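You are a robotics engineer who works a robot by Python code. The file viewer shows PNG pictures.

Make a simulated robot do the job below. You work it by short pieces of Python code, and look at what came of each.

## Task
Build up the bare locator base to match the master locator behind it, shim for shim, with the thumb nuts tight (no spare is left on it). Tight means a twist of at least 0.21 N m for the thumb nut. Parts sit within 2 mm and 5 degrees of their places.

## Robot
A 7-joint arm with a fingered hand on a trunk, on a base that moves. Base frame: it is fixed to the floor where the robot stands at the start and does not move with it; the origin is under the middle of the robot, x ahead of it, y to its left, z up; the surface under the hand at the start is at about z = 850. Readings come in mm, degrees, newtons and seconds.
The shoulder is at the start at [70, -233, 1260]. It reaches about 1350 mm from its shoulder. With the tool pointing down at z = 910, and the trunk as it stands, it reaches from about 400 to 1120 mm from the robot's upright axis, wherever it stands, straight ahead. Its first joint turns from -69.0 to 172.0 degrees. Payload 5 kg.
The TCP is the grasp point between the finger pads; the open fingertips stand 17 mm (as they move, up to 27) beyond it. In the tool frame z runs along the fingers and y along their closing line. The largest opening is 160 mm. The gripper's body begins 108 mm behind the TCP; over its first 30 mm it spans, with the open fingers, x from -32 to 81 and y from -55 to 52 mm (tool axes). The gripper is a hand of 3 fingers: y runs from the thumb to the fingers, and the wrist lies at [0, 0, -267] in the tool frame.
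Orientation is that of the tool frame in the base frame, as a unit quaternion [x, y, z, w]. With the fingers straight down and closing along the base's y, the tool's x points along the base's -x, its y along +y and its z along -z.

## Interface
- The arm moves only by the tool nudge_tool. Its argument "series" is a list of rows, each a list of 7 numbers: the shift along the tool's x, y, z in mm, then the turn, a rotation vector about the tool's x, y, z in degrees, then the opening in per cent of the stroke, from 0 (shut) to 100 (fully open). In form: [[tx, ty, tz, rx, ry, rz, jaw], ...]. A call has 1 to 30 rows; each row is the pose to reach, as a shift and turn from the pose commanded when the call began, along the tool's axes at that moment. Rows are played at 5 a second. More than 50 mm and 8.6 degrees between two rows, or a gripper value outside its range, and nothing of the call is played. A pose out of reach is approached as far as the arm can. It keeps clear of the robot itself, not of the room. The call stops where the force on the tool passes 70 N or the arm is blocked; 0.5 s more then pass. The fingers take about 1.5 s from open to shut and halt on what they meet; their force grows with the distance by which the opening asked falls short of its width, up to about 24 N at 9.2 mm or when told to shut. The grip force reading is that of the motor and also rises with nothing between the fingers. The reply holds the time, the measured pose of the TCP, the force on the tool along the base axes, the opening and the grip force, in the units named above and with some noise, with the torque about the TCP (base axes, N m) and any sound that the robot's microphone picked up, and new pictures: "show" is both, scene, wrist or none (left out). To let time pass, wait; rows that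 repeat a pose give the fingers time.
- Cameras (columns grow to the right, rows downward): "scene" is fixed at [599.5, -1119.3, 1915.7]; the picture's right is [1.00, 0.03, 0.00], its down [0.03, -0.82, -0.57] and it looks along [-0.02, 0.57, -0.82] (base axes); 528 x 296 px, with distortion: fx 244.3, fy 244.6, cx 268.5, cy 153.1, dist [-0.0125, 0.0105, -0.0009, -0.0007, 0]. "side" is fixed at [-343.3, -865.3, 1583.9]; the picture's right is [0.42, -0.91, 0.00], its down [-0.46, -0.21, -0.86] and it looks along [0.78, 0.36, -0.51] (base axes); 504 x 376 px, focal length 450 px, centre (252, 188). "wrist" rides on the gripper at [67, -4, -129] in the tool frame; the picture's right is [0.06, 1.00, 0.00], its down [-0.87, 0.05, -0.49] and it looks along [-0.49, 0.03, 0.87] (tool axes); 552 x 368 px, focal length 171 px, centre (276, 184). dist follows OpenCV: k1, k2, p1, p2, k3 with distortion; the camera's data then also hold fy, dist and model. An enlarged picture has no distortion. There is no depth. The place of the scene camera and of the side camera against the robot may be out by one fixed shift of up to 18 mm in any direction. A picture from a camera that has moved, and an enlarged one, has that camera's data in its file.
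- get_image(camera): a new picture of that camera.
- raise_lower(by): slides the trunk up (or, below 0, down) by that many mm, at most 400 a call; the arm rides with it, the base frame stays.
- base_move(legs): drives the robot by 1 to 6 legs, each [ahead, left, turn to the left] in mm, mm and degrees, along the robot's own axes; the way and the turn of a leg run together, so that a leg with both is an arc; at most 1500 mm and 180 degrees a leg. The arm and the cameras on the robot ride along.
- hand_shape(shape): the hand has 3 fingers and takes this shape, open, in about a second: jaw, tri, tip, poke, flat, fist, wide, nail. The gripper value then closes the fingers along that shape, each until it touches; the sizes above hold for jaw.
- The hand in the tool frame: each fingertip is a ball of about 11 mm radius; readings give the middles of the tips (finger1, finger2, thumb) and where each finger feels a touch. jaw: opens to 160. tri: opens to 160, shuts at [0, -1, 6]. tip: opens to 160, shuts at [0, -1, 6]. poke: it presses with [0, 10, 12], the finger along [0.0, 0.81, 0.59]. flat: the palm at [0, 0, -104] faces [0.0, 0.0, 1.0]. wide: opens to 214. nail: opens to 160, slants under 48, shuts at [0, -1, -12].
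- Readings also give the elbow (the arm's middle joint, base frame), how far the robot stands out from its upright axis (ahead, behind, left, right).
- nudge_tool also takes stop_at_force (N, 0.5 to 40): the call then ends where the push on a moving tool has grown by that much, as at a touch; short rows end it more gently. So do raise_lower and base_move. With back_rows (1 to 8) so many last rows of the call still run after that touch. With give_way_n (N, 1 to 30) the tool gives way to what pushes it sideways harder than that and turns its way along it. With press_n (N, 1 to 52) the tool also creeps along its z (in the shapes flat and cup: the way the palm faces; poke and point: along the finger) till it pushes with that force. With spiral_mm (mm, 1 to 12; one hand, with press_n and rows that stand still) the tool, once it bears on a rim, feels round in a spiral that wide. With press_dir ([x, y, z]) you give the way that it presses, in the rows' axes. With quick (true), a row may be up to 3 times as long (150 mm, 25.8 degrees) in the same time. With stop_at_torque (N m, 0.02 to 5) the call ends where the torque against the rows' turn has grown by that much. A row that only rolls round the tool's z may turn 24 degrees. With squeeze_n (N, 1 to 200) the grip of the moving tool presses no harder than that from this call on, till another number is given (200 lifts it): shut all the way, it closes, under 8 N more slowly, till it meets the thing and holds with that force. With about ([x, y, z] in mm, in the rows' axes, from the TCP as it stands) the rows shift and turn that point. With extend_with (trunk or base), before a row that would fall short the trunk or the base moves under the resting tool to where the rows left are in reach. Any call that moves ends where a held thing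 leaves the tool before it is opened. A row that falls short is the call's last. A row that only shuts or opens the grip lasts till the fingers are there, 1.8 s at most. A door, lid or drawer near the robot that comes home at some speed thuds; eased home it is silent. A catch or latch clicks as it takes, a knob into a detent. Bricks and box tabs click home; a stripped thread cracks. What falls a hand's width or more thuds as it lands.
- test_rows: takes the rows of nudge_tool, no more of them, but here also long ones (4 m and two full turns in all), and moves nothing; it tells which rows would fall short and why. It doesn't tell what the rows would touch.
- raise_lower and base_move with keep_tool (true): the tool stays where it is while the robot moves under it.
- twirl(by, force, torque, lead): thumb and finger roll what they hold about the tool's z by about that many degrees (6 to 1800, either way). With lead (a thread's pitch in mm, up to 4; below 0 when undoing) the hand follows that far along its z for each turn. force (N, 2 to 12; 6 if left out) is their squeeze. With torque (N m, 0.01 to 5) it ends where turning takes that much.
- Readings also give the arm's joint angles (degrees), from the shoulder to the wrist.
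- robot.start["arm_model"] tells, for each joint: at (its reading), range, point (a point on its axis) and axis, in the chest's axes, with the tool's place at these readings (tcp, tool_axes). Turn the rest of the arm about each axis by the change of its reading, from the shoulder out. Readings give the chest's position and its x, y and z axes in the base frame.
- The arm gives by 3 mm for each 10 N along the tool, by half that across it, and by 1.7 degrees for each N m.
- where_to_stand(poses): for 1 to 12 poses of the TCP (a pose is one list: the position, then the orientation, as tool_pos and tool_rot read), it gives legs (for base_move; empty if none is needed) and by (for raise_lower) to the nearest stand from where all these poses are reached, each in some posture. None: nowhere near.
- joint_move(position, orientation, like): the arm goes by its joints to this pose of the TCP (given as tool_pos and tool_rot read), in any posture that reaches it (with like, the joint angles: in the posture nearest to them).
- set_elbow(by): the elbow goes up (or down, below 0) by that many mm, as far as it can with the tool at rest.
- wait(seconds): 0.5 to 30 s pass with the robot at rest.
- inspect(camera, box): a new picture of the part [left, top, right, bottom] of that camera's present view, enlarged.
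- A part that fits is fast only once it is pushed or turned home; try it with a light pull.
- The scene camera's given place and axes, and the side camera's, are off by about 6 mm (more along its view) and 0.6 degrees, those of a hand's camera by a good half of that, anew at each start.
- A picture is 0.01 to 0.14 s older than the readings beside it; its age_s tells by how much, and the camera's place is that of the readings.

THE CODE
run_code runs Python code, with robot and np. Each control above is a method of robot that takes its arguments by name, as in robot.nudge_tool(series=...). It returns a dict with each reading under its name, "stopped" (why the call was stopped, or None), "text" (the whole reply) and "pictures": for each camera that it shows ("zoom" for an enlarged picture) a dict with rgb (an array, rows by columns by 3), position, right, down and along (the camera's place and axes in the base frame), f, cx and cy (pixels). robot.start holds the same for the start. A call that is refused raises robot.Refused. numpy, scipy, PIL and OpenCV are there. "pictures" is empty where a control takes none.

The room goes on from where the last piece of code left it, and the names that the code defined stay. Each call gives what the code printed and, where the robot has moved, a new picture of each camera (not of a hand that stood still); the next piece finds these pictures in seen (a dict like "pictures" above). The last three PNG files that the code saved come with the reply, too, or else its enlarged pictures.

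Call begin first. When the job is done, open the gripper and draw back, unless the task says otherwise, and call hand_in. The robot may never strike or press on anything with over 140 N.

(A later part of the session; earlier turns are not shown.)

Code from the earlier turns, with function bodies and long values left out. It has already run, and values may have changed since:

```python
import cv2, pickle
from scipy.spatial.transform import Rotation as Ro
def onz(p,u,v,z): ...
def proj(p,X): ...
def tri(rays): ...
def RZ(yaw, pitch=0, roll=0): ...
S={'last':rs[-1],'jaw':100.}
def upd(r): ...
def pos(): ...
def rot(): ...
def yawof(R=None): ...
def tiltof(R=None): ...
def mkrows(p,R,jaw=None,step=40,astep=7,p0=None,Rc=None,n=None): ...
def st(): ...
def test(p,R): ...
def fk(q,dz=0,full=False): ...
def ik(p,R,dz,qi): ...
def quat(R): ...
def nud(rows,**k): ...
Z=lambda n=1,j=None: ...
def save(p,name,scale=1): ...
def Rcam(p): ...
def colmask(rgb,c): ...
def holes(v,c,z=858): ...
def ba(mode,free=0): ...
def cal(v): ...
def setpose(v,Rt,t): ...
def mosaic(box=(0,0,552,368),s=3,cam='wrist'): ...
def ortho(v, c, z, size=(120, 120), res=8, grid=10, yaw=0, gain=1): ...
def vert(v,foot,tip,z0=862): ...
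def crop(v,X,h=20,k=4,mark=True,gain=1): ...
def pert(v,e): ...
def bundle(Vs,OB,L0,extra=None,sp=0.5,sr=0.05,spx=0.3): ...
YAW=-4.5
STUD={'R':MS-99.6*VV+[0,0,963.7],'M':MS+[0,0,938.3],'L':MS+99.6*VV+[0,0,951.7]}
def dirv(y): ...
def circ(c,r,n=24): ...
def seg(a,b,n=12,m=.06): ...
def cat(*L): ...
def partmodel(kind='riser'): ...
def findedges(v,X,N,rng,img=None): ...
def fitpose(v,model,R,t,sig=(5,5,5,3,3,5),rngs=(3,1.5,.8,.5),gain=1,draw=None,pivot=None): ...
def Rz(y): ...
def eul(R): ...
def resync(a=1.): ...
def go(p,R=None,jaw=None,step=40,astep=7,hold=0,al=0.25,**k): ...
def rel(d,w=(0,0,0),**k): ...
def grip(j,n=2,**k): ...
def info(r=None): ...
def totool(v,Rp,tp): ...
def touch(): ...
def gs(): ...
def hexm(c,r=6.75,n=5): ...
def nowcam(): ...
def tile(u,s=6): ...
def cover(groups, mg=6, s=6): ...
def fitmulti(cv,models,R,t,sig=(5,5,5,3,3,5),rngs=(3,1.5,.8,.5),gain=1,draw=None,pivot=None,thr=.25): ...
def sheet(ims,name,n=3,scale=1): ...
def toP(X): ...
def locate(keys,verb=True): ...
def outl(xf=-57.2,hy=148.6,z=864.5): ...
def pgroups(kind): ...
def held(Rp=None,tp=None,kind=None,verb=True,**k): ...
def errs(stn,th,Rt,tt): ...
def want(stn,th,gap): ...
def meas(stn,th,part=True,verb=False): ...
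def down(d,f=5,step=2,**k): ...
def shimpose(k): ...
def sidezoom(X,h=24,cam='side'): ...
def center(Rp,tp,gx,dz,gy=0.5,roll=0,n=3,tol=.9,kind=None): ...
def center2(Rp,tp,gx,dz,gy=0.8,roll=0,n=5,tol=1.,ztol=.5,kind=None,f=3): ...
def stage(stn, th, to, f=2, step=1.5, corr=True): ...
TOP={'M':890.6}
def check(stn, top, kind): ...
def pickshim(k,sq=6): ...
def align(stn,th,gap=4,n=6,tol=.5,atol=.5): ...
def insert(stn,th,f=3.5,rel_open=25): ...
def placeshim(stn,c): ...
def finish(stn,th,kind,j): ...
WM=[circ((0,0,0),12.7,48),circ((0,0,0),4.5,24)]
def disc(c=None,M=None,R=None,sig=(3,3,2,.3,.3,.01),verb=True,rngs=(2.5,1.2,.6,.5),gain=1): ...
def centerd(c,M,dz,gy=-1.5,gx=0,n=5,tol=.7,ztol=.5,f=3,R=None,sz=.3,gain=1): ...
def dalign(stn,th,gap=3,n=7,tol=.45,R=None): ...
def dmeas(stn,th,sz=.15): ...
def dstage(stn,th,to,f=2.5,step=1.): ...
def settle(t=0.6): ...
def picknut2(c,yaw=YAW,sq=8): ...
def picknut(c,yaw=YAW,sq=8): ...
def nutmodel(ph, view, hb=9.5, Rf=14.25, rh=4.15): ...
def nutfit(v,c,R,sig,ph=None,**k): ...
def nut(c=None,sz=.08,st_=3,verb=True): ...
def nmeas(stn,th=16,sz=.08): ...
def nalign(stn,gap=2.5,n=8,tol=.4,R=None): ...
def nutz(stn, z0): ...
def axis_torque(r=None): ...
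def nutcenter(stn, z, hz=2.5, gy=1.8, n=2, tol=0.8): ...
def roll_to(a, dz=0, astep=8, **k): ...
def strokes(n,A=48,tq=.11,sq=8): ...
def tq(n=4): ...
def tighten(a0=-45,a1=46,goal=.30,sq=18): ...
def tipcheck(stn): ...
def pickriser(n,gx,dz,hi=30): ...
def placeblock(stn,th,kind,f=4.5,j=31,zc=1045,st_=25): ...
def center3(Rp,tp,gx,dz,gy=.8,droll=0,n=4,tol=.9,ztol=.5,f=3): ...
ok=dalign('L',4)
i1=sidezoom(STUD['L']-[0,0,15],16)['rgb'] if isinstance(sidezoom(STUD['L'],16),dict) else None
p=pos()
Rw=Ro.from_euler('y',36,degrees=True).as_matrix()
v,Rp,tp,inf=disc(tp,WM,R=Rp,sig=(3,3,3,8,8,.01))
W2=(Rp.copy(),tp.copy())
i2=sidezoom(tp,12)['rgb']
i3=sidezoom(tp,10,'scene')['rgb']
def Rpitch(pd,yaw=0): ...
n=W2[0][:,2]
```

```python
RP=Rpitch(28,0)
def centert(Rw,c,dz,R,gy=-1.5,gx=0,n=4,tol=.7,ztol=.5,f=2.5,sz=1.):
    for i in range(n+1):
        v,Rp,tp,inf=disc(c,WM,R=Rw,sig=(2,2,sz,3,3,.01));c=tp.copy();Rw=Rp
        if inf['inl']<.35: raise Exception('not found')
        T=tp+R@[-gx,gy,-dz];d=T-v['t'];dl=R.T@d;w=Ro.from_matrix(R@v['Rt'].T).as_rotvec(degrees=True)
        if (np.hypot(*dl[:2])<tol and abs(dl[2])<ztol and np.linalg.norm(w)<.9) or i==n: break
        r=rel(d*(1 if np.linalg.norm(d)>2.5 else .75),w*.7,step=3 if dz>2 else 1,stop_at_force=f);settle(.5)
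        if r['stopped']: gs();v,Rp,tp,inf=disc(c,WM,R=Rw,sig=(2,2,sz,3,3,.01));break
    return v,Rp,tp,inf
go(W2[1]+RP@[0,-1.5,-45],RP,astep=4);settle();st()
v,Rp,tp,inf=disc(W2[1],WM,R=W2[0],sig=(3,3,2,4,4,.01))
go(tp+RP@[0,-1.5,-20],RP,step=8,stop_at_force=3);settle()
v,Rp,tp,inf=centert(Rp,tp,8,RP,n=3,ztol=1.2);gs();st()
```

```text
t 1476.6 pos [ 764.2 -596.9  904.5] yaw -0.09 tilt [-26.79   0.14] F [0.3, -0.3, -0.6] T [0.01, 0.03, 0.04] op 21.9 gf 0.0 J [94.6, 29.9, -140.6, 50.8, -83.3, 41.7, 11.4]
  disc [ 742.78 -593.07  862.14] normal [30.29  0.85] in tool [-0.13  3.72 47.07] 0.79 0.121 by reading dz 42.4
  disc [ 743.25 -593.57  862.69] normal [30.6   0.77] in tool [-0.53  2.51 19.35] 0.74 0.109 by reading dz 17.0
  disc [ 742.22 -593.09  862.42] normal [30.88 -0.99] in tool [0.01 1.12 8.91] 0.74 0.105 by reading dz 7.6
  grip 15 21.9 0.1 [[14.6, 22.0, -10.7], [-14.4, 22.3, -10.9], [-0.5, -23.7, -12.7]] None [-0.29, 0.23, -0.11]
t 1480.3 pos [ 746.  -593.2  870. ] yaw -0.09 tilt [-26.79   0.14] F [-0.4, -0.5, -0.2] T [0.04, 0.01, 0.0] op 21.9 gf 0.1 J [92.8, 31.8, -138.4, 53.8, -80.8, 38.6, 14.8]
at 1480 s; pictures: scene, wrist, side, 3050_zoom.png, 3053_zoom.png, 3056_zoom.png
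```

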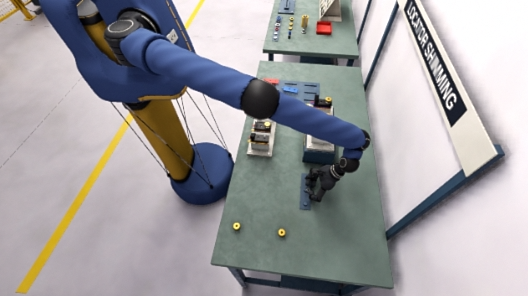

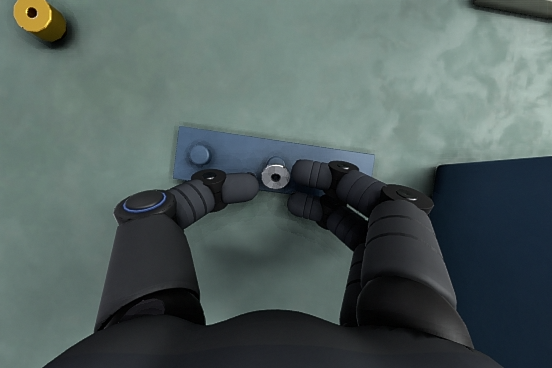

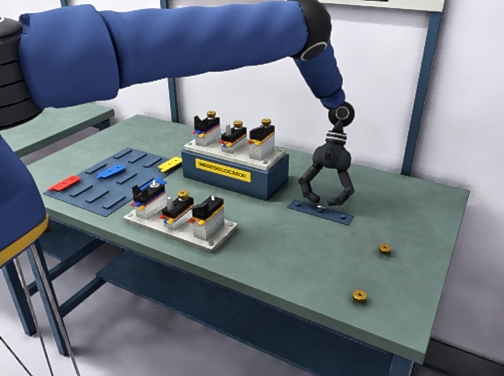

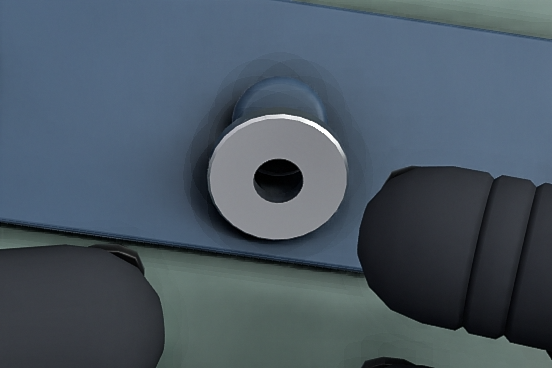

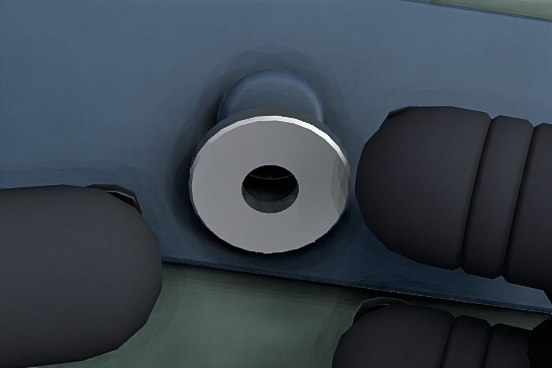

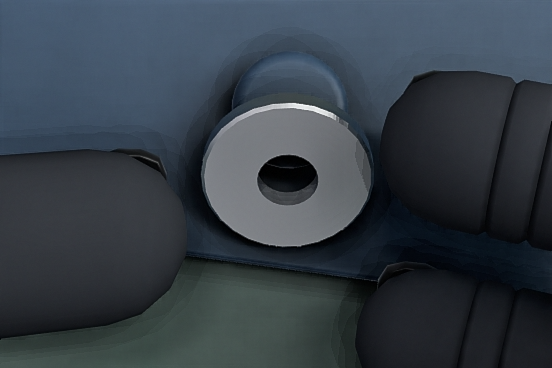

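```python
v,Rp,tp,inf=centert(Rp,tp,2.5,RP,n=1,ztol=.8,sz=.6)
v,Rp,tp,inf=centert(Rp,tp,-1.6,RP,n=4,ztol=.5,sz=.6,f=2);gs();st();print(S['last']['text'][:500])
```

```text
disc [ 742.21 -593.05  862.05] normal [30.52 -0.96] in tool [-0.14  1.16  9.24] 0.72 0.104 by reading dz 7.9
  disc [ 742.88 -592.95  861.75] normal [30.13  0.18] in tool [0.03 1.97 3.33] 0.75 0.113 by reading dz 3.0
  disc [ 742.89 -592.91  861.52] normal [29.95  0.54] in tool [-0.08  2.02  3.54] 0.71 0.102 by reading dz 3.3
  STOPPED: stopped in row 6: the force on the tool changed by as much as was asked; the commanded pose now lies on the row's line, as far along as the tool got
  grip 15 23.5 0.0 [[14.6, 22.0, -10.7], [-15.4, 21.2, -11.3], [-0.8, -25.1, -13.1]] [None, [-19.8, 15.6, -1.0], None] [1.22, -0.61, 1.08]
  disc [ 742.01 -592.67  861.54] normal [29.88  0.64] in tool [-1.16  1.28  0.36] 0.71 0.102 by reading dz 1.0
  grip 15 23.5 0.0 [[14.6, 22.0, -10.7], [-15.4, 21.2, -11.3], [-0.8, -25.1, -13.1]] [None, [-19.8, 15.6, -1.0], None] [1.22, -0.61, 1.08]
t 1484.2 pos [ 740.7 -594.3  862.5] yaw -0.03 tilt [-26.79   0.36] F [1.4, 0.0, 1.7] T [0.03, -0.05, 0.01] op 23.5 gf 0.0 J [92.3, 32.3, -137.8, 54.5, -80.2, 37.9, 15.3]
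clock: 1484.2
tool_pos: [740.7, -594.3, 862.5]
tool_rot: [0.001, 0.971, 0.003, -0.241]
wrist_force: [1.4, 0.0, 1.7]
mean force: [1.22, -0.61, 1.08]
wrist_torque: [0.03, -0.05, 0.01]
opening: 23.5
gripper_force: 0.0
shape: nail
fingertips: [[14.6, 22.0, -10.7], [-15.4, 21.2, -11.3], [-0.8, -25.1, -13.1]]
touch: [-, [-19.8, 15.6, -1.0], -]
joint angles: [92.3, 32.3, -137.8, 54.5, -80.2, 37.9, 15.3]
elbow: [519.5, -574.8, 1403.9]
trunk travel left (down, up): [-802.0, 138.0]
robot x, y, heading: [-
at 1484 s; pictures: scene, wrist, side, 3061_zoom.png, 3062_zoom.png, 3065_zoom.png
```

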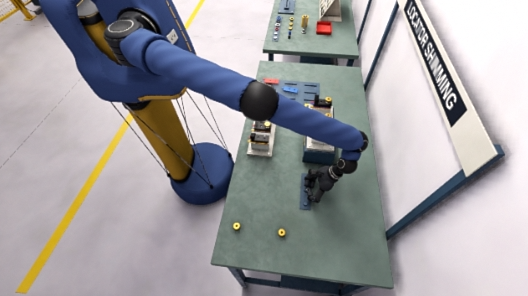

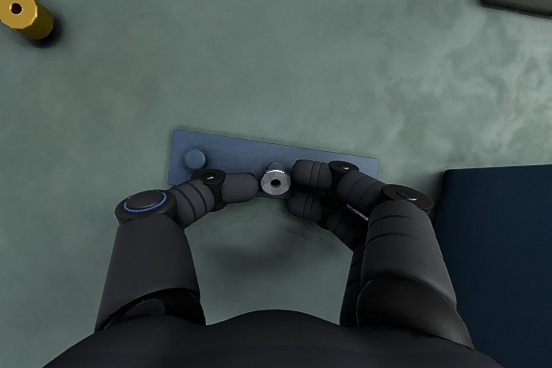

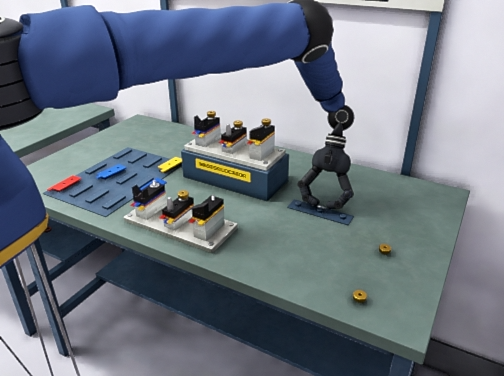

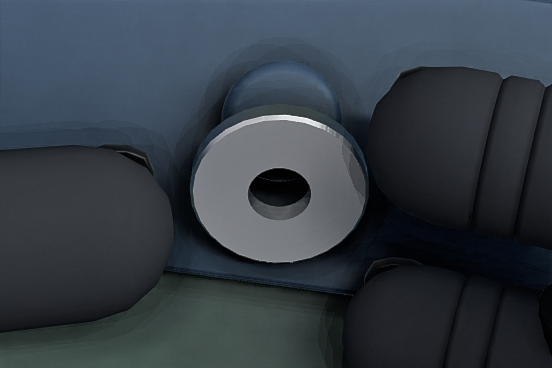

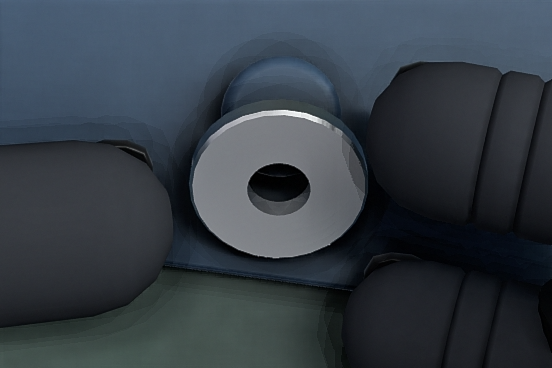

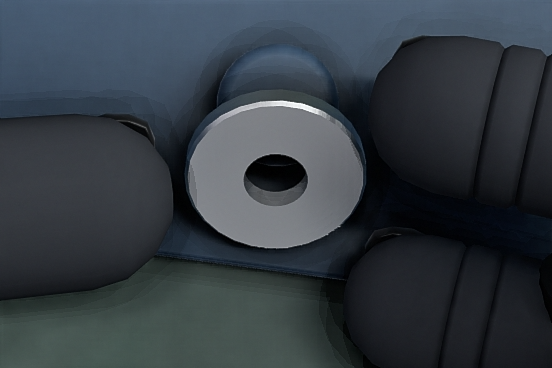

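```python
d=RP@[0,0,-8];rel(d,step=3)
RP=Rpitch(28.5,25)
go(tp+RP@[0,-1.5,-9],RP,astep=5);settle()
v,Rp,tp,inf=centert(Rp,tp,5,RP,n=2,ztol=1.2,sz=.6)
v,Rp,tp,inf=centert(Rp,tp,-1.6,RP,n=4,ztol=.5,sz=.6,f=2);gs();st()
```

```text
disc [ 742.78 -592.55  862.13] normal [30.2  0.4] in tool [0.72 2.6  8.53] 0.69 0.1 by reading dz 6.1
  disc [ 742.36 -593.29  862.28] normal [30.73  0.62] in tool [-0.44  2.13  3.98] 0.74 0.104 by reading dz 3.6
  disc [ 743.16 -592.78  862.71] normal [30.71  0.52] in tool [0.1  2.43 4.54] 0.75 0.111 by reading dz 3.5
  disc [ 743.17 -592.86  862.91] normal [30.8   0.54] in tool [0.21 2.4  4.36] 0.74 0.106 by reading dz 3.3
  disc [ 742.08 -593.27  862.77] normal [30.59  0.83] in tool [-0.01  1.02 -0.98] 0.74 0.11 by reading dz -0.7
  disc [ 742.66 -593.14  862.48] normal [31.05  0.82] in tool [ 0.46  0.79 -2.53] 0.74 0.121 by reading dz -2.7
  disc [ 742.05 -592.52  862.7 ] normal [30.37  0.93] in tool [-0.8   1.13 -1.18] 0.75 0.12 by reading dz -1.2
  disc [ 742.86 -592.23  862.38] normal [30.77  0.88] in tool [-0.04  1.56 -1.31] 0.76 0.118 by reading dz -1.8
  grip 15 24.1 0.1 [[14.6, 22.0, -10.7], [-14.9, 23.0, -11.4], [-0.8, -25.1, -13.1]] None [-0.58, 0.12, -0.12]
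t 1495.5 pos [ 742.6 -594.4  860.6] yaw 27.78 tilt [-27.51  -0.02] F [0.4, 0.5, -0.6] T [-0.03, 0.02, -0.03] op 24.1 gf 0.1 J [93.2, 30.5, -142.5, 54.3, -78.1, 41.6, -8.7]
at 1496 s; pictures: scene, wrist, side, 3083_zoom.png, 3086_zoom.png, 3089_zoom.png
```

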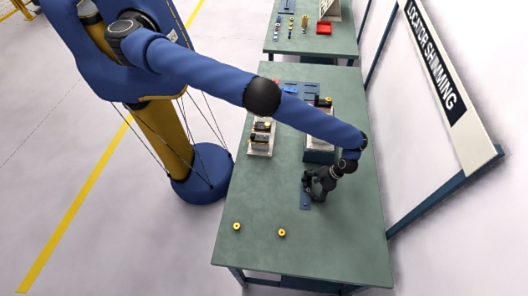

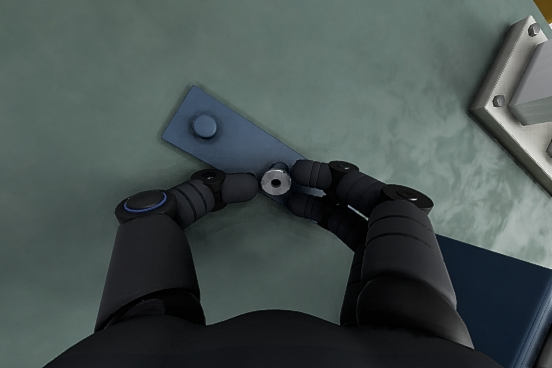

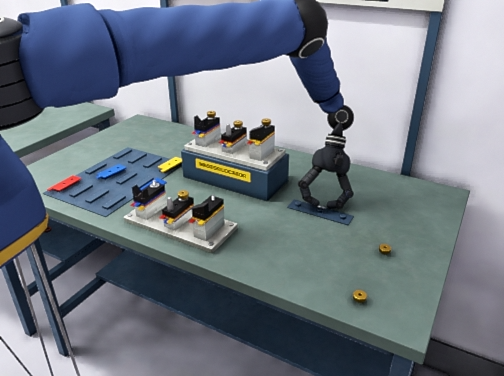

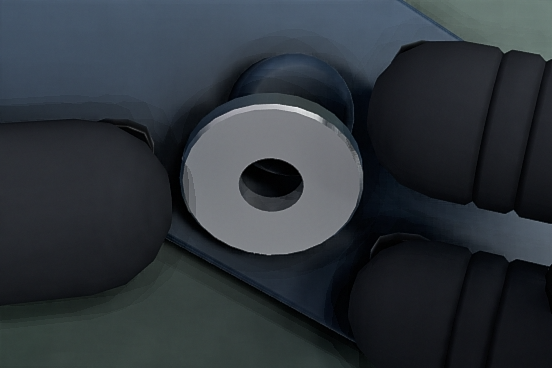

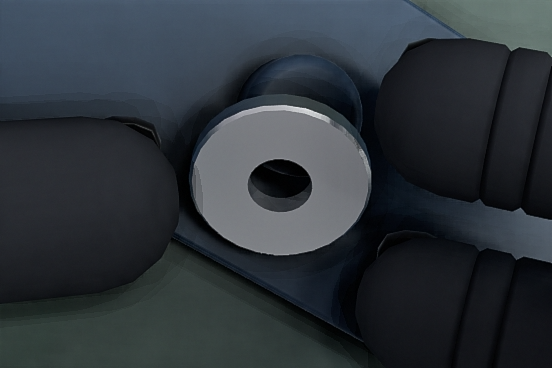

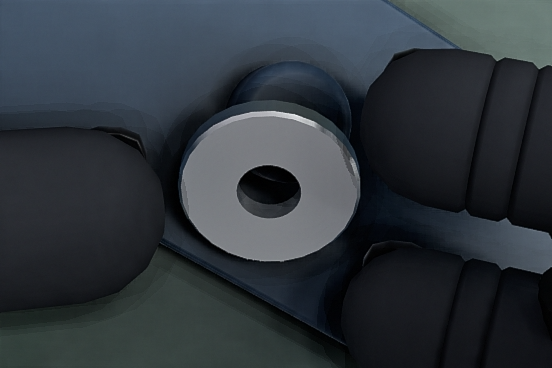

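```python
grip(0,3,squeeze_n=4);gs();v,Rp,tp,inf=disc(sig=(2,2,.5,4,4,.01))
r=rel(RP@[0,0,-4]+[0,0,5],step=2);settle(.5);gs();v,Rp,tp,inf=disc(sig=(2,2,.5,4,4,.01));print(np.degrees(S['hR'][:2,2]));st()
```

```text
grip 0 10.9 4.1 [[15.2, 15.5, -11.0], [-15.4, 16.6, -11.2], [-0.4, -20.7, -13.1]] [[8.8, 7.9, -1.5], [-9.0, 9.2, -1.7], [-0.6, -12.2, -1.5]] [-0.17, 0.08, 0.27]
  disc [ 743.6  -592.89  862.37] normal [30.55  0.83] in tool [-0.32  0.6  -1.43] 0.69 0.111 by reading dz -1.6
  grip 0 10.8 3.9 [[15.2, 15.5, -11.0], [-15.4, 16.6, -11.2], [-0.4, -20.7, -13.1]] [[9.0, 7.3, -1.2], [-8.7, 9.2, -1.8], [-1.1, -12.3, -1.8]] [0.01, 0.11, -0.24]
  disc [ 745.47 -594.27  869.3 ] normal [29.34 -0.82] in tool [-0.4   0.45 -0.86] 0.6 0.114 by reading dz -1.5
[-1.54 -1.68]
t 1498.9 pos [ 744.7 -594.9  867.8] yaw 27.78 tilt [-27.51  -0.02] F [0.2, -0.5, 1.0] T [-0.03, 0.01, 0.01] op 10.8 gf 3.9 J [93.7, 30.4, -142.6, 54.3, -78.7, 41.9, -9.1]
at 1499 s; pictures: scene, wrist, side, 3092_zoom.png, 3095_zoom.png
```

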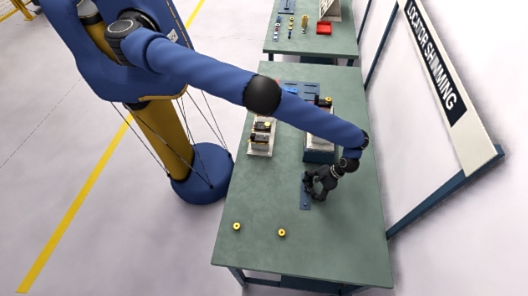

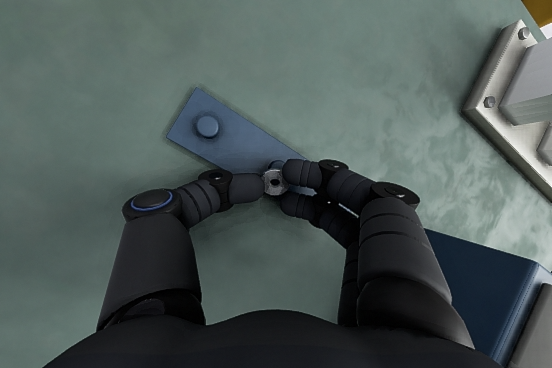

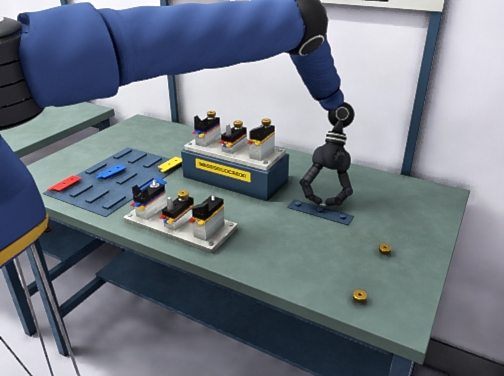

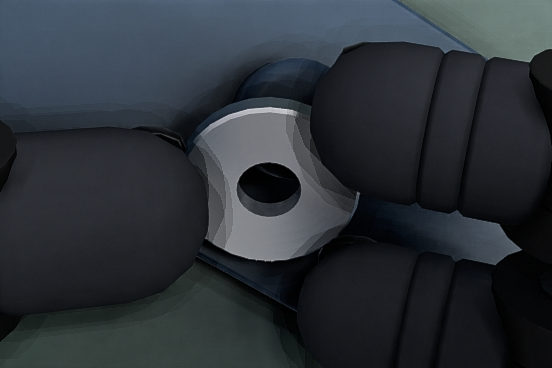

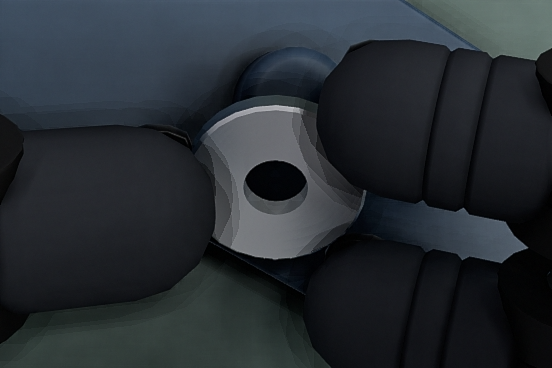

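```python
S['hz']=-1.5;S['M']=WM
rel([-5,0,25],step=7);go([700,-600,940],YAW,step=12,astep=4);gs();st()
go([620,-500,1025],YAW,step=25)
p=STUD['R']+[0,-.8,18]
go([p[0],p[1],1025],YAW,step=30);gs();go(p,YAW,step=12);settle();st()
ok=dalign('R',4);print(ok)
if ok:
    for to in (-5,-14,-21):
        r=dstage('R',4,to)
        if r['stopped']: break
gs();print(TOP['R']-STUD['R'][2]);st()
```

```text
grip 0 10.3 4.4 [[15.2, 15.5, -11.0], [-15.1, 13.8, -10.7], [-0.4, -20.7, -13.1]] [[8.8, 8.1, -0.9], [-9.0, 7.7, -2.4], [-0.6, -12.6, -1.7]] [-0.5, -0.3, -1.0]
t 1502.8 pos [ 700.2 -601.   939.8] yaw -4.24 tilt [-0.24 -0.22] F [-0.5, -0.3, -1.0] T [-0.01, 0.01, 0.02] op 10.3 gf 4.4 J [106.1, 59.3, -126.9, 95.3, -66.7, 5.7, 39.1]
  grip 0 10.2 4.0 [[15.2, 15.5, -11.0], [-15.1, 13.8, -10.7], [-0.2, -19.6, -13.1]] [[9.1, 8.5, -0.8], [-8.8, 8.7, -1.3], [0.1, -12.0, -1.4]] [-0.7, -0.7, -1.2]
t 1508.8 pos [ 526.3 -355.5  980.1] yaw -4.13 tilt [ 0.22 -0.24] F [0.5, -0.5, -0.2] T [0.03, 0.01, 0.02] op 10.2 gf 4.4 J [106.8, 53.2, -121.6, 129.6, -70.1, -3.9, 77.7]
  err [ 1.17 -1.   14.42] tilt [ 3.21 -2.97] in tool [-0.5   0.22 -0.82] 0.67 | loc [ 0.71 -1.41  1.19] 62 F [0.41, -0.05, 0.09]
  err [-0.75 -0.28  3.15] tilt [ 3.61 -2.98] in tool [-0.37  0.2  -1.11] 0.67 | loc [-0.78 -0.34  0.23] 64 F [-0.26, -0.32, -0.02]
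  err [-1.04 -0.26  2.62] tilt [ 5.41 -1.47] in tool [-0.27  0.52 -1.08] 0.68 | loc [-0.86 -0.43  0.12] 64 F [-0.02, 0.21, -0.26]
  err [-0.02  0.91  3.4 ] tilt [ 5.36 -0.93] in tool [-0.28  0.55 -1.07] 0.69 | loc [ 0.34 -0.44  0.21] 65 F [-0.26, -0.02, 0.17]
  err [-0.14 -0.04  2.42] tilt [ 5.64 -1.35] in tool [-0.2   0.54 -1.24] 0.71 | loc [-0.57  0.51 -0.24] 62 F [0.08, 0.09, -0.14]
True
  err [-0.72 -0.82 -4.68] tilt [ 5.   -2.12] in tool [-0.19  0.31 -1.34] 0.64 | loc [-1.03  0.86 -1.44] 65 F [-0.32, 0.2, -0.62]
  err [  0.25   0.56 -12.48] tilt [ 1.79 -1.89] in tool [-0.08  0.12 -1.  ] 0.51 | loc [ 0.55 -0.33  0.52] 73 F [-0.54, -0.34, -0.61]
  STOPPED: stopped in row 3: the force on the tool changed by as much as was asked; the commanded pose now lies on the row's line, as far along as the tool got
  err [ -0.29  -0.04 -12.42] tilt [2.46 0.02] in tool [ 0.41  0.22 -2.24] 0.6 | loc [-0.39  0.42 -0.36] 73 F [0.03, 0.09, 0.21]
  grip 0 10.4 3.6 [[15.2, 15.5, -11.0], [-15.5, 14.6, -10.7], [-0.2, -19.8, -12.6]] [[10.0, 8.5, -1.2], [-9.5, 8.0, -1.2], [0.1, -12.2, -0.3]] [0.03, 0.09, 0.21]
-18.35258199464522
t 1520.0 pos [ 526.9 -356.1  953.4] yaw -4.59 tilt [-0.1   0.35] F [-0.3, -0.6, -0.3] T [-0.01, 0.03, 0.01] op 10.4 gf 3.6 J [104.5, 52.8, -122.7, 128.4, -67.9, -6.0, 76.8]
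at 1520 s; pictures: scene, wrist, side, 3141_zoom.png, 3142_zoom.png, 3143_zoom.png
```

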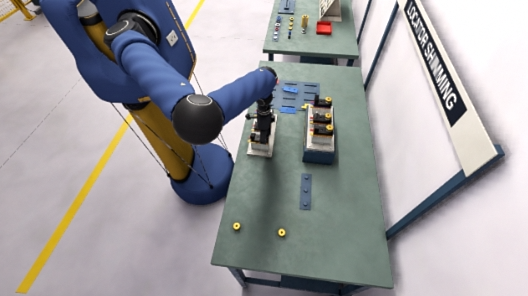

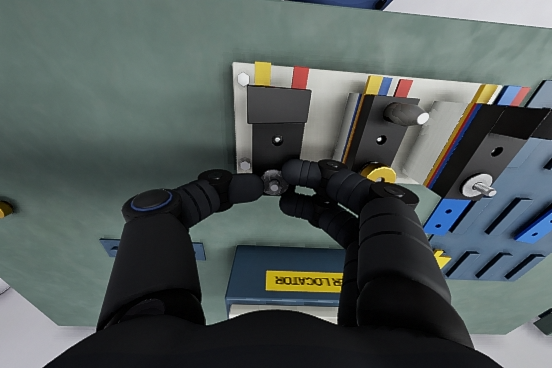

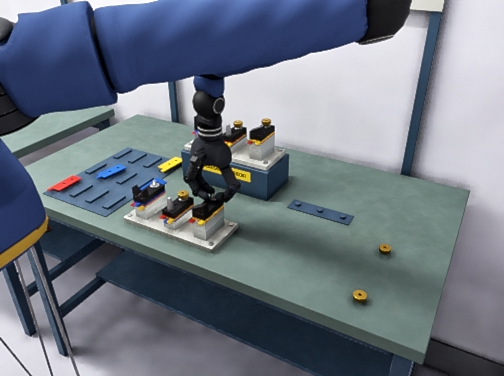

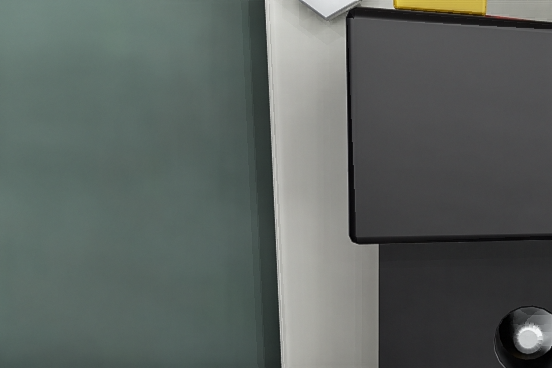

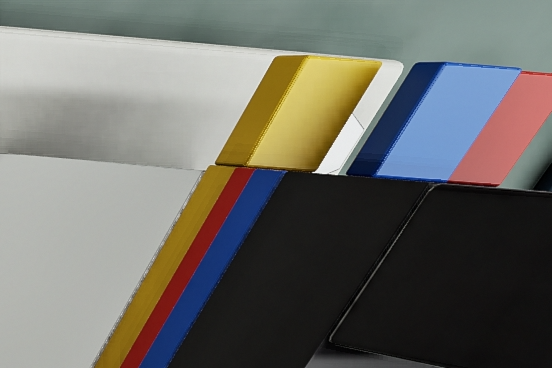

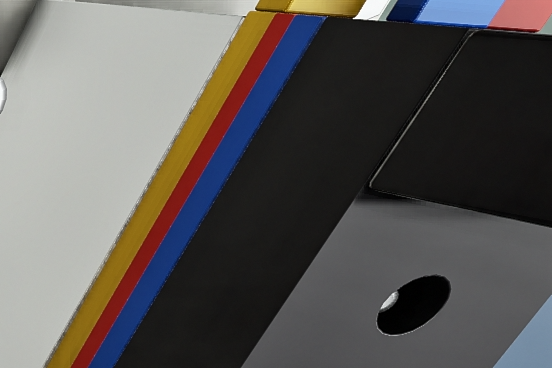

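```python
for k in range(3):
    r=dstage('R',4,-20.5)
    if S['m'][2][2]<-17: break
gs();st()
save(np.hstack([sidezoom(STUD['R']-[0,0,15],14)['rgb'],cv2.resize(S['held'][0],(564,376))]),'a.png')
```

```text
STOPPED: stopped in row 7: the force on the tool changed by as much as was asked; the commanded pose now lies on the row's line, as far along as the tool got
  err [  0.5   -0.39 -17.91] tilt [ 0.41 -0.44] in tool [-0.31  0.18 -1.51] 0.58 | loc [-1.2   0.18  0.68] 72 F [-0.11, 0.77, 1.25]
  grip 0 10.6 4.2 [[15.2, 15.5, -11.0], [-15.5, 14.6, -10.7], [-0.2, -19.8, -12.6]] [[8.8, 7.8, -0.8], [-9.2, 7.1, -1.5], [0.7, -12.0, -2.0]] [-0.11, 0.77, 1.25]
t 1522.5 pos [ 527.6 -356.2  947.6] yaw -4.59 tilt [-0.1   0.35] F [0.0, 0.2, 1.3] T [0.01, -0.01, -0.02] op 10.6 gf 4.2 J [104.0, 52.8, -122.8, 128.2, -67.7, -6.4, 76.6]
at 1523 s; pictures: scene, wrist, side, a.png
```

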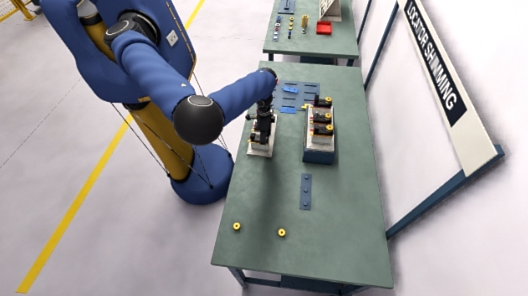

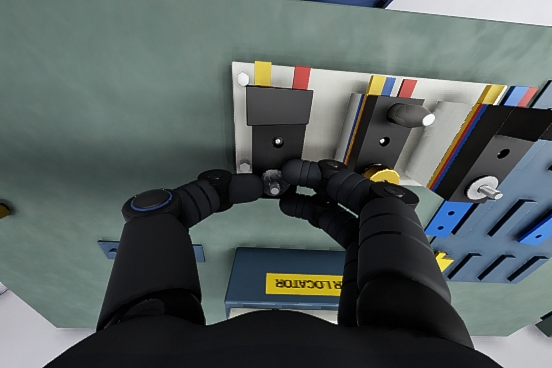

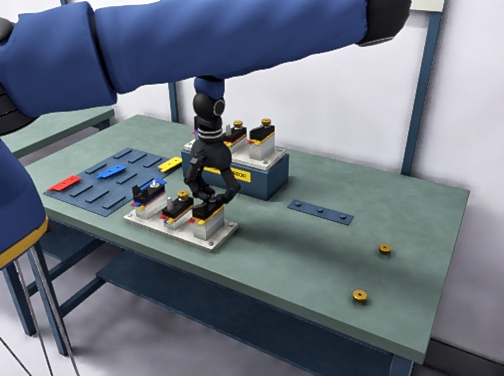

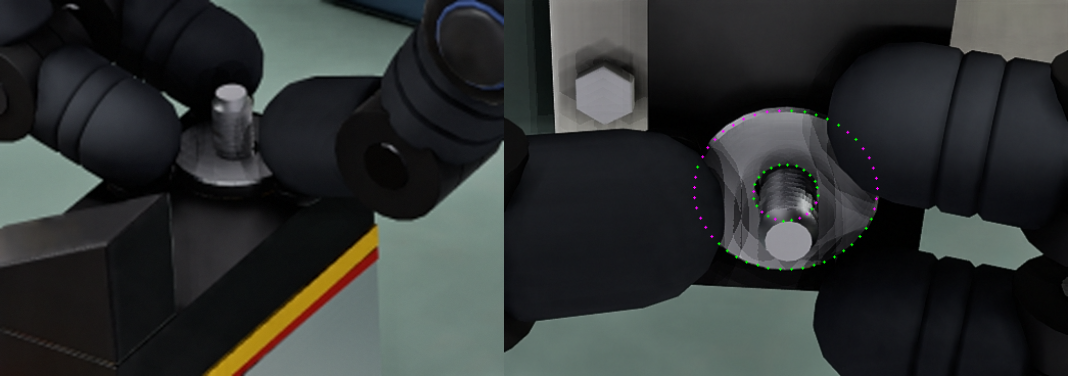

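```python
rel([0,0,.5],step=1);grip(15,2,squeeze_n=200);gs();rel([0,0,30],step=5,stop_at_force=3)
p=pos();go([p[0],p[1],1030],step=20);go([600,-700,1030],YAW,step=35)
robot.hand_shape(shape='tip');grip(21,2,squeeze_n=200);resync()
c=np.array([620.8,-799.4,865.7])
go([c[0],c[1]-1.6,940],RZ(YAW,0,-.8),step=25);go([c[0],c[1]-1.6,897],step=15);settle()
picknut(c);st()
```

```text
grip 15 23.0 0.0 [[14.8, 22.8, -11.2], [-15.0, 21.9, -10.8], [0.1, -24.1, -13.1]] None [-0.08, 0.03, -0.28]
  disc [ 621.1  -798.26  866.25] normal [-0.15 -0.02] in tool [-0.11  1.81 30.5 ] 0.86 0.097 by reading dz 30.3
  disc [ 620.65 -799.79  865.9 ] normal [-0.06 -0.02] in tool [ 0.46  1.6  20.74] 0.93 0.113 by reading dz 20.7
  disc [ 620.51 -799.15  865.78] normal [-0.1   0.03] in tool [-0.07  2.22  8.19] 0.89 0.104 by reading dz 8.1
  STOPPED: stopped in row 9: the force on the tool changed by as much as was asked; the commanded pose now lies on the row's line, as far along as the tool got
  grip 21 33.5 0.0 [[15.0, 27.0, 5.8], [-14.5, 26.8, 5.5], [0.1, -29.2, 5.4]] [None, None, [2.5, -32.3, 19.3]] [0.04, -0.18, 0.7]
  disc [ 620.05 -799.34  865.72] normal [-0.09  0.02] in tool [0.53 1.82 3.35] 0.9 0.109 by reading dz 3.2
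  grip 0 19.7 8.3 [[14.0, 20.3, 6.4], [-15.4, 19.2, 6.2], [0.4, -21.4, 3.9]] [[8.3, 14.2, 5.9], [-10.2, 12.6, 5.7], [1.5, -11.6, 5.2]] [0.11, -0.22, 0.84]
  disc [ 620.81 -798.31  865.28] normal [0.21 1.35] in tool [-0.2   2.98  3.66] 0.75 0.079 by reading dz 3.4
  grip 0 19.3 8.1 [[14.0, 20.3, 6.4], [-15.4, 19.2, 6.2], [-0.3, -21.4, 5.0]] [[8.3, 13.8, 5.8], [-10.1, 13.6, 5.6], [0.1, -11.0, 4.8]] [0.36, 0.1, -0.9]
  disc [ 620.06 -798.69  873.65] normal [0.67 1.58] in tool [0.08 3.07 3.17] 0.74 0.076 by reading dz 3.7
t 1546.7 pos [ 620.5 -800.5  877.3] yaw -4.47 tilt [0.38 1.02] F [-0.2, -0.1, -1.1] T [0.02, 0.02, -0.02] op 19.3 gf 8.1 J [103.9, 72.8, -129.5, 86.0, -63.5, 6.3, 18.0]
at 1547 s; pictures: scene, wrist, side, a.png
```

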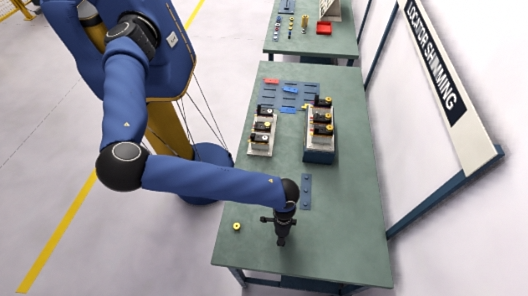

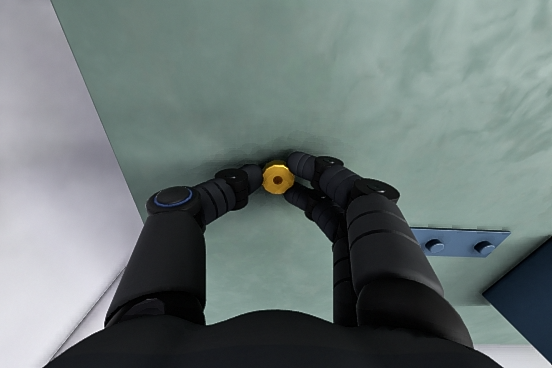

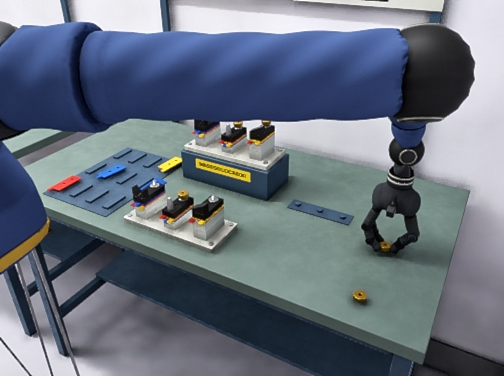

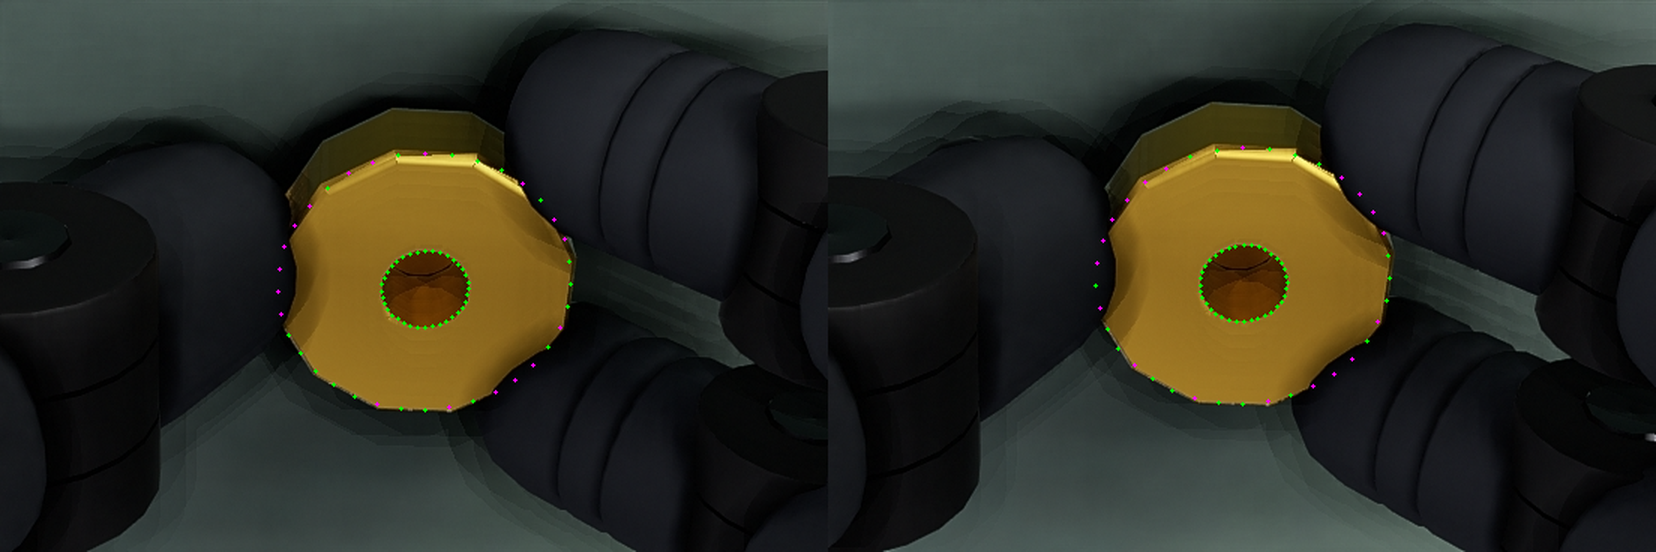

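```python
rel([0,0,30],step=10);go([600,-760,1030],step=25)
p=STUD['L']+[0,-3.1,32];R=RZ(YAW,0,-.8)
go([p[0],p[1],1030],R,step=30);gs();go(p,R,step=12);settle()
print(S['hz'])
ok=nalign('L');print(ok);st()
```

```text
grip 0 18.5 8.3 [[14.7, 18.8, 5.7], [-15.4, 18.6, 5.0], [-0.3, -21.4, 5.0]] [[8.4, 13.9, 6.2], [-10.6, 12.7, 6.4], [0.7, -10.6, 5.3]] [0.5, 0.1, -0.8]
3.3467463151758157
  err [ 0.77 -1.57 12.76] tilt [1.4  1.26] in tool [-0.09  3.08  3.41] 0.77 | loc [-0.7  -0.85  0.62] 66 F [-0.2, -0.04, -0.92]
  err [0.3  0.08 4.1 ] tilt [1.12 1.84] in tool [-0.04  3.09  3.39] 0.79 | loc [-0.44 -1.59  1.26] 64 F [-0.51, -0.19, -0.31]
  err [0.59 0.41 0.92] tilt [0.72 1.5 ] in tool [-0.04  3.08  3.4 ] 0.78 | loc [-0.48 -0.47 -0.12] 59 F [-0.07, 0.0, -0.68]
  err [-0.18  0.12  2.85] tilt [0.87 1.3 ] in tool [-0.03  3.08  3.37] 0.79 | loc [-0.12 -0.45  0.79] 64 F [-0.25, -0.35, -0.54]
True
t 1559.2 pos [ 541.8 -159.   973.1] yaw -4.36 tilt [0.25 0.45] F [0.2, 0.5, -1.2] T [0.0, -0.02, -0.01] op 18.5 gf 8.4 J [101.6, 31.1, -114.7, 125.6, -68.9, -3.0, 96.8]
at 1559 s; pictures: scene, wrist, side, 3206_zoom.png, 3207_zoom.png, 3208_zoom.png
```

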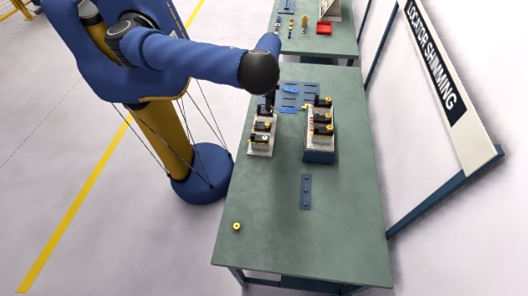

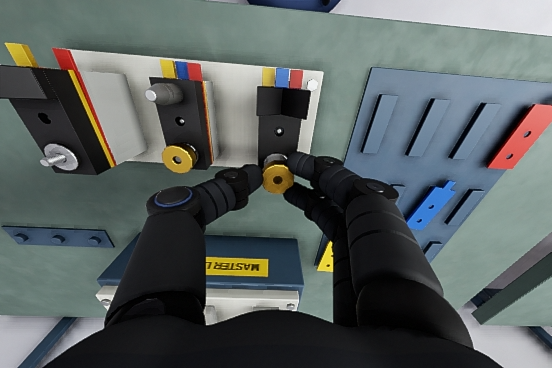

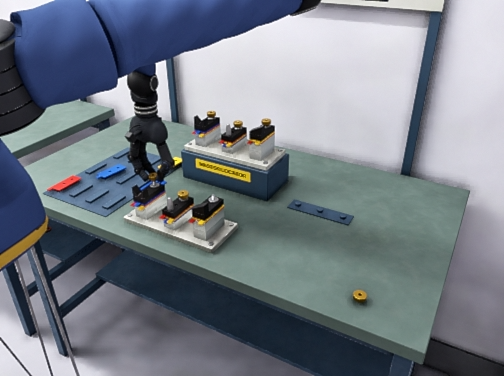

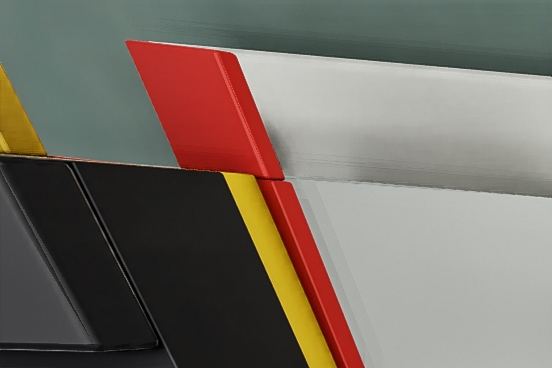

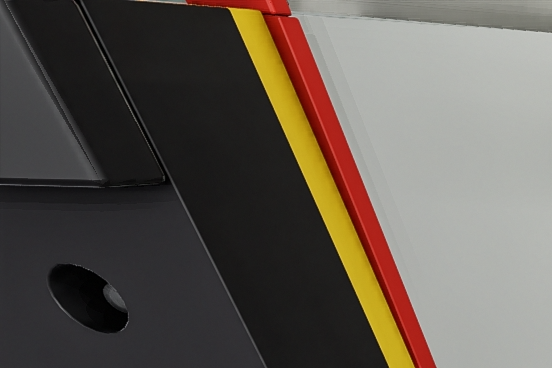

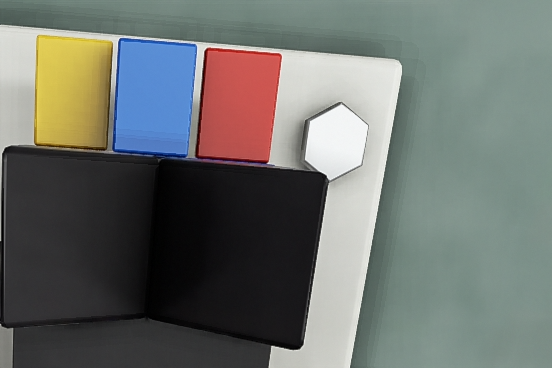

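```python
r=down(14,f=2.5,step=.7);settle(.5);nmeas('L');gs();st()
save(sidezoom(STUD['L']+[-20,0,0],28)['rgb'],'a.png',1.6)
```

```text
STOPPED: stopped in row 17: the force on the tool changed by as much as was asked; the commanded pose now lies on the row's line, as far along as the tool got
  err [-0.58 -0.29 -6.01] tilt [1.38 0.27] in tool [-0.04  2.56  3.4 ] 0.74 | loc [-0.4  -0.31  1.66] 71 F [0.07, -0.07, 0.92]
  grip 0 18.3 8.1 [[14.7, 18.8, 5.7], [-15.4, 18.6, 5.0], [-0.3, -21.4, 5.0]] [[8.0, 14.3, 6.2], [-9.9, 11.8, 6.1], [1.1, -11.7, 5.1]] [0.07, -0.07, 0.92]
t 1563.6 pos [ 541.8 -159.3  963.4] yaw -4.36 tilt [0.25 0.45] F [0.3, 0.1, 0.9] T [0.0, 0.01, 0.0] op 18.3 gf 8.1 J [100.7, 31.0, -114.9, 125.2, -68.6, -3.9, 96.4]
at 1564 s; pictures: scene, wrist, side, a.png
```

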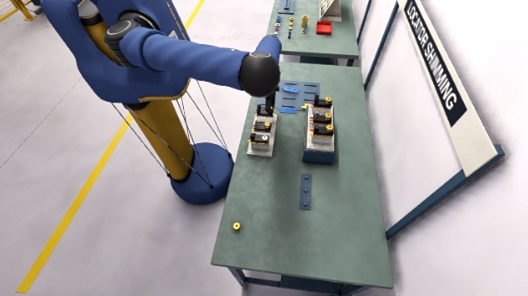

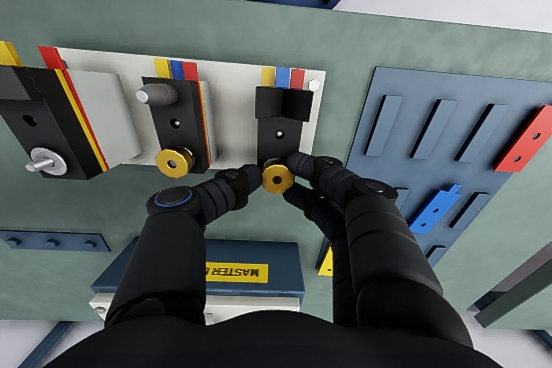

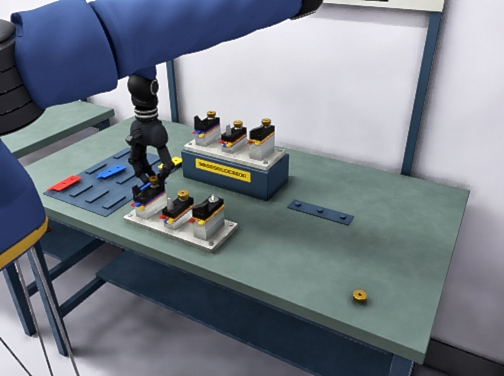

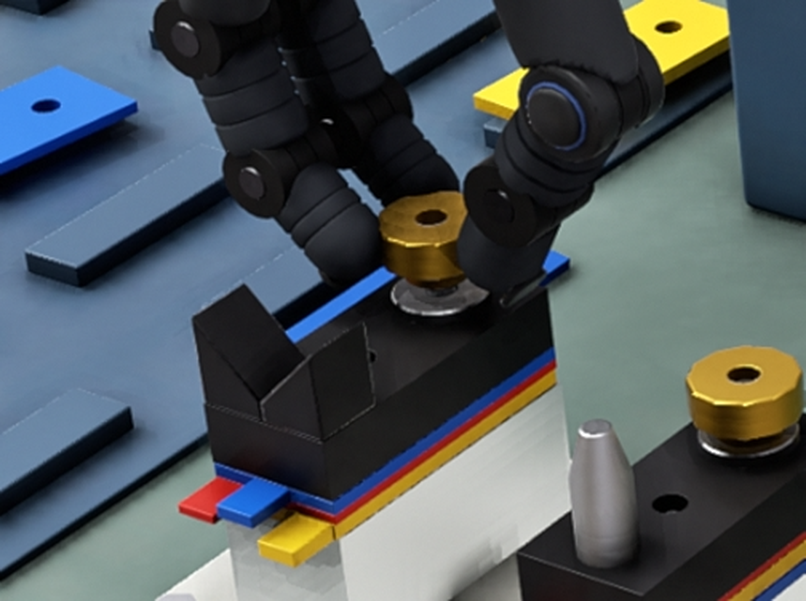

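```python
def setaxis_held():
    S['ncp']=S['cp'].copy();S['ncR']=S['cR'].copy();S['noff']=S['cR']@[0,S['ht'][1],0];S['axis']=S['cp']+S['noff']
def strokes(n,A0=-30,A1=44,tq=.11,sq=8):
    dz=0
    for i in range(n):
        grip(19,1);r0=roll_to(A0,dz);grip(0,2,squeeze_n=sq);g=(S['last']['opening'],S['last']['gripper_force'],S['last']['wrist_force'])
        r=roll_to(A1,dz+.3,stop_at_torque=tq);dz+=1.25*(A1-A0)/360
        print('  stroke',i,r0['wrist_force'],g,'yaw %.1f'%yawof(),'Tz %.2f'%axis_torque(),r['wrist_force'])
        if r['stopped']: break
    grip(19,1);roll_to(0,dz);settle();return bool(r['stopped'])
setaxis_held()
r=roll_to(-28,0,astep=6);print(r['wrist_force'],r['wrist_torque'])
r=roll_to(44,.4,astep=6,stop_at_torque=.11);print(r['wrist_force'],r['wrist_torque'],yawof());gs()
grip(19,1);roll_to(0,.3);settle()
z=nutcenter('L',960.)
done=strokes(5);z=nutcenter('L',z-1.25);print(done,z,z-STUD['L'][2])
```

```text
[7.7, 0.9, -2.6] [-0.01, -0.04, -0.23]
[1.2, -3.0, 1.6] [-0.03, -0.03, 0.03] -48.51847231636025
  grip 0 18.6 8.3 [[14.8, 18.6, 5.8], [-14.4, 18.2, 6.0], [0.1, -20.9, 4.7]] [[9.1, 12.8, 6.6], [-8.6, 13.9, 6.1], [-0.2, -11.1, 4.9]] [1.2, -3.0, 1.6]
  nut top 961.15 off [ 0.02 -0.3 ] phase 3.8 0.83 in tool [-0.49  2.79  3.83]
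  nut top 960.58 off [ 0.02 -0.09] phase 3.7 0.86 in tool [-0.41  1.88  3.31]
  nut top 960.14 off [0.02 0.06] phase 3.8 0.87 in tool [-0.03  2.29  2.78]
  stroke 0 [-0.2, 0.5, 0.1] (19.5, 5.9, [0.5, -0.7, 0.4]) yaw -48.5 Tz 0.02 [1.1, -4.8, 0.2]
  stroke 1 [0.8, 1.1, 0.0] (21.4, 5.7, [0.5, -1.2, -0.2]) yaw -48.7 Tz 0.02 [-3.2, -3.5, 0.6]
  stroke 2 [-0.6, 0.8, 0.2] (19.0, 8.2, [1.0, -2.0, 0.0]) yaw -48.4 Tz 0.04 [-0.9, -1.8, 1.1]
  stroke 3 [-0.4, 0.1, 0.5] (21.2, 6.0, [0.0, 1.3, 0.3]) yaw -48.7 Tz 0.05 [0.5, 0.9, 2.1]
  stroke 4 [-0.7, 0.2, -0.2] (21.2, 5.6, [-0.1, 0.7, -0.5]) yaw -48.3 Tz 0.04 [0.0, -0.6, 0.4]
  nut top 958.27 off [-0.02  0.02] phase 17.4 0.87 in tool [0.45 0.88 1.56]
  nut top 958.25 off [-0.01  0.32] phase 17.6 0.84 in tool [0.6  1.94 2.37]
False 958.2511390190699 6.551139019069865
at 1615 s; pictures: scene, wrist, side, 3275_zoom.png, 3276_zoom.png, 3277_zoom.png
```

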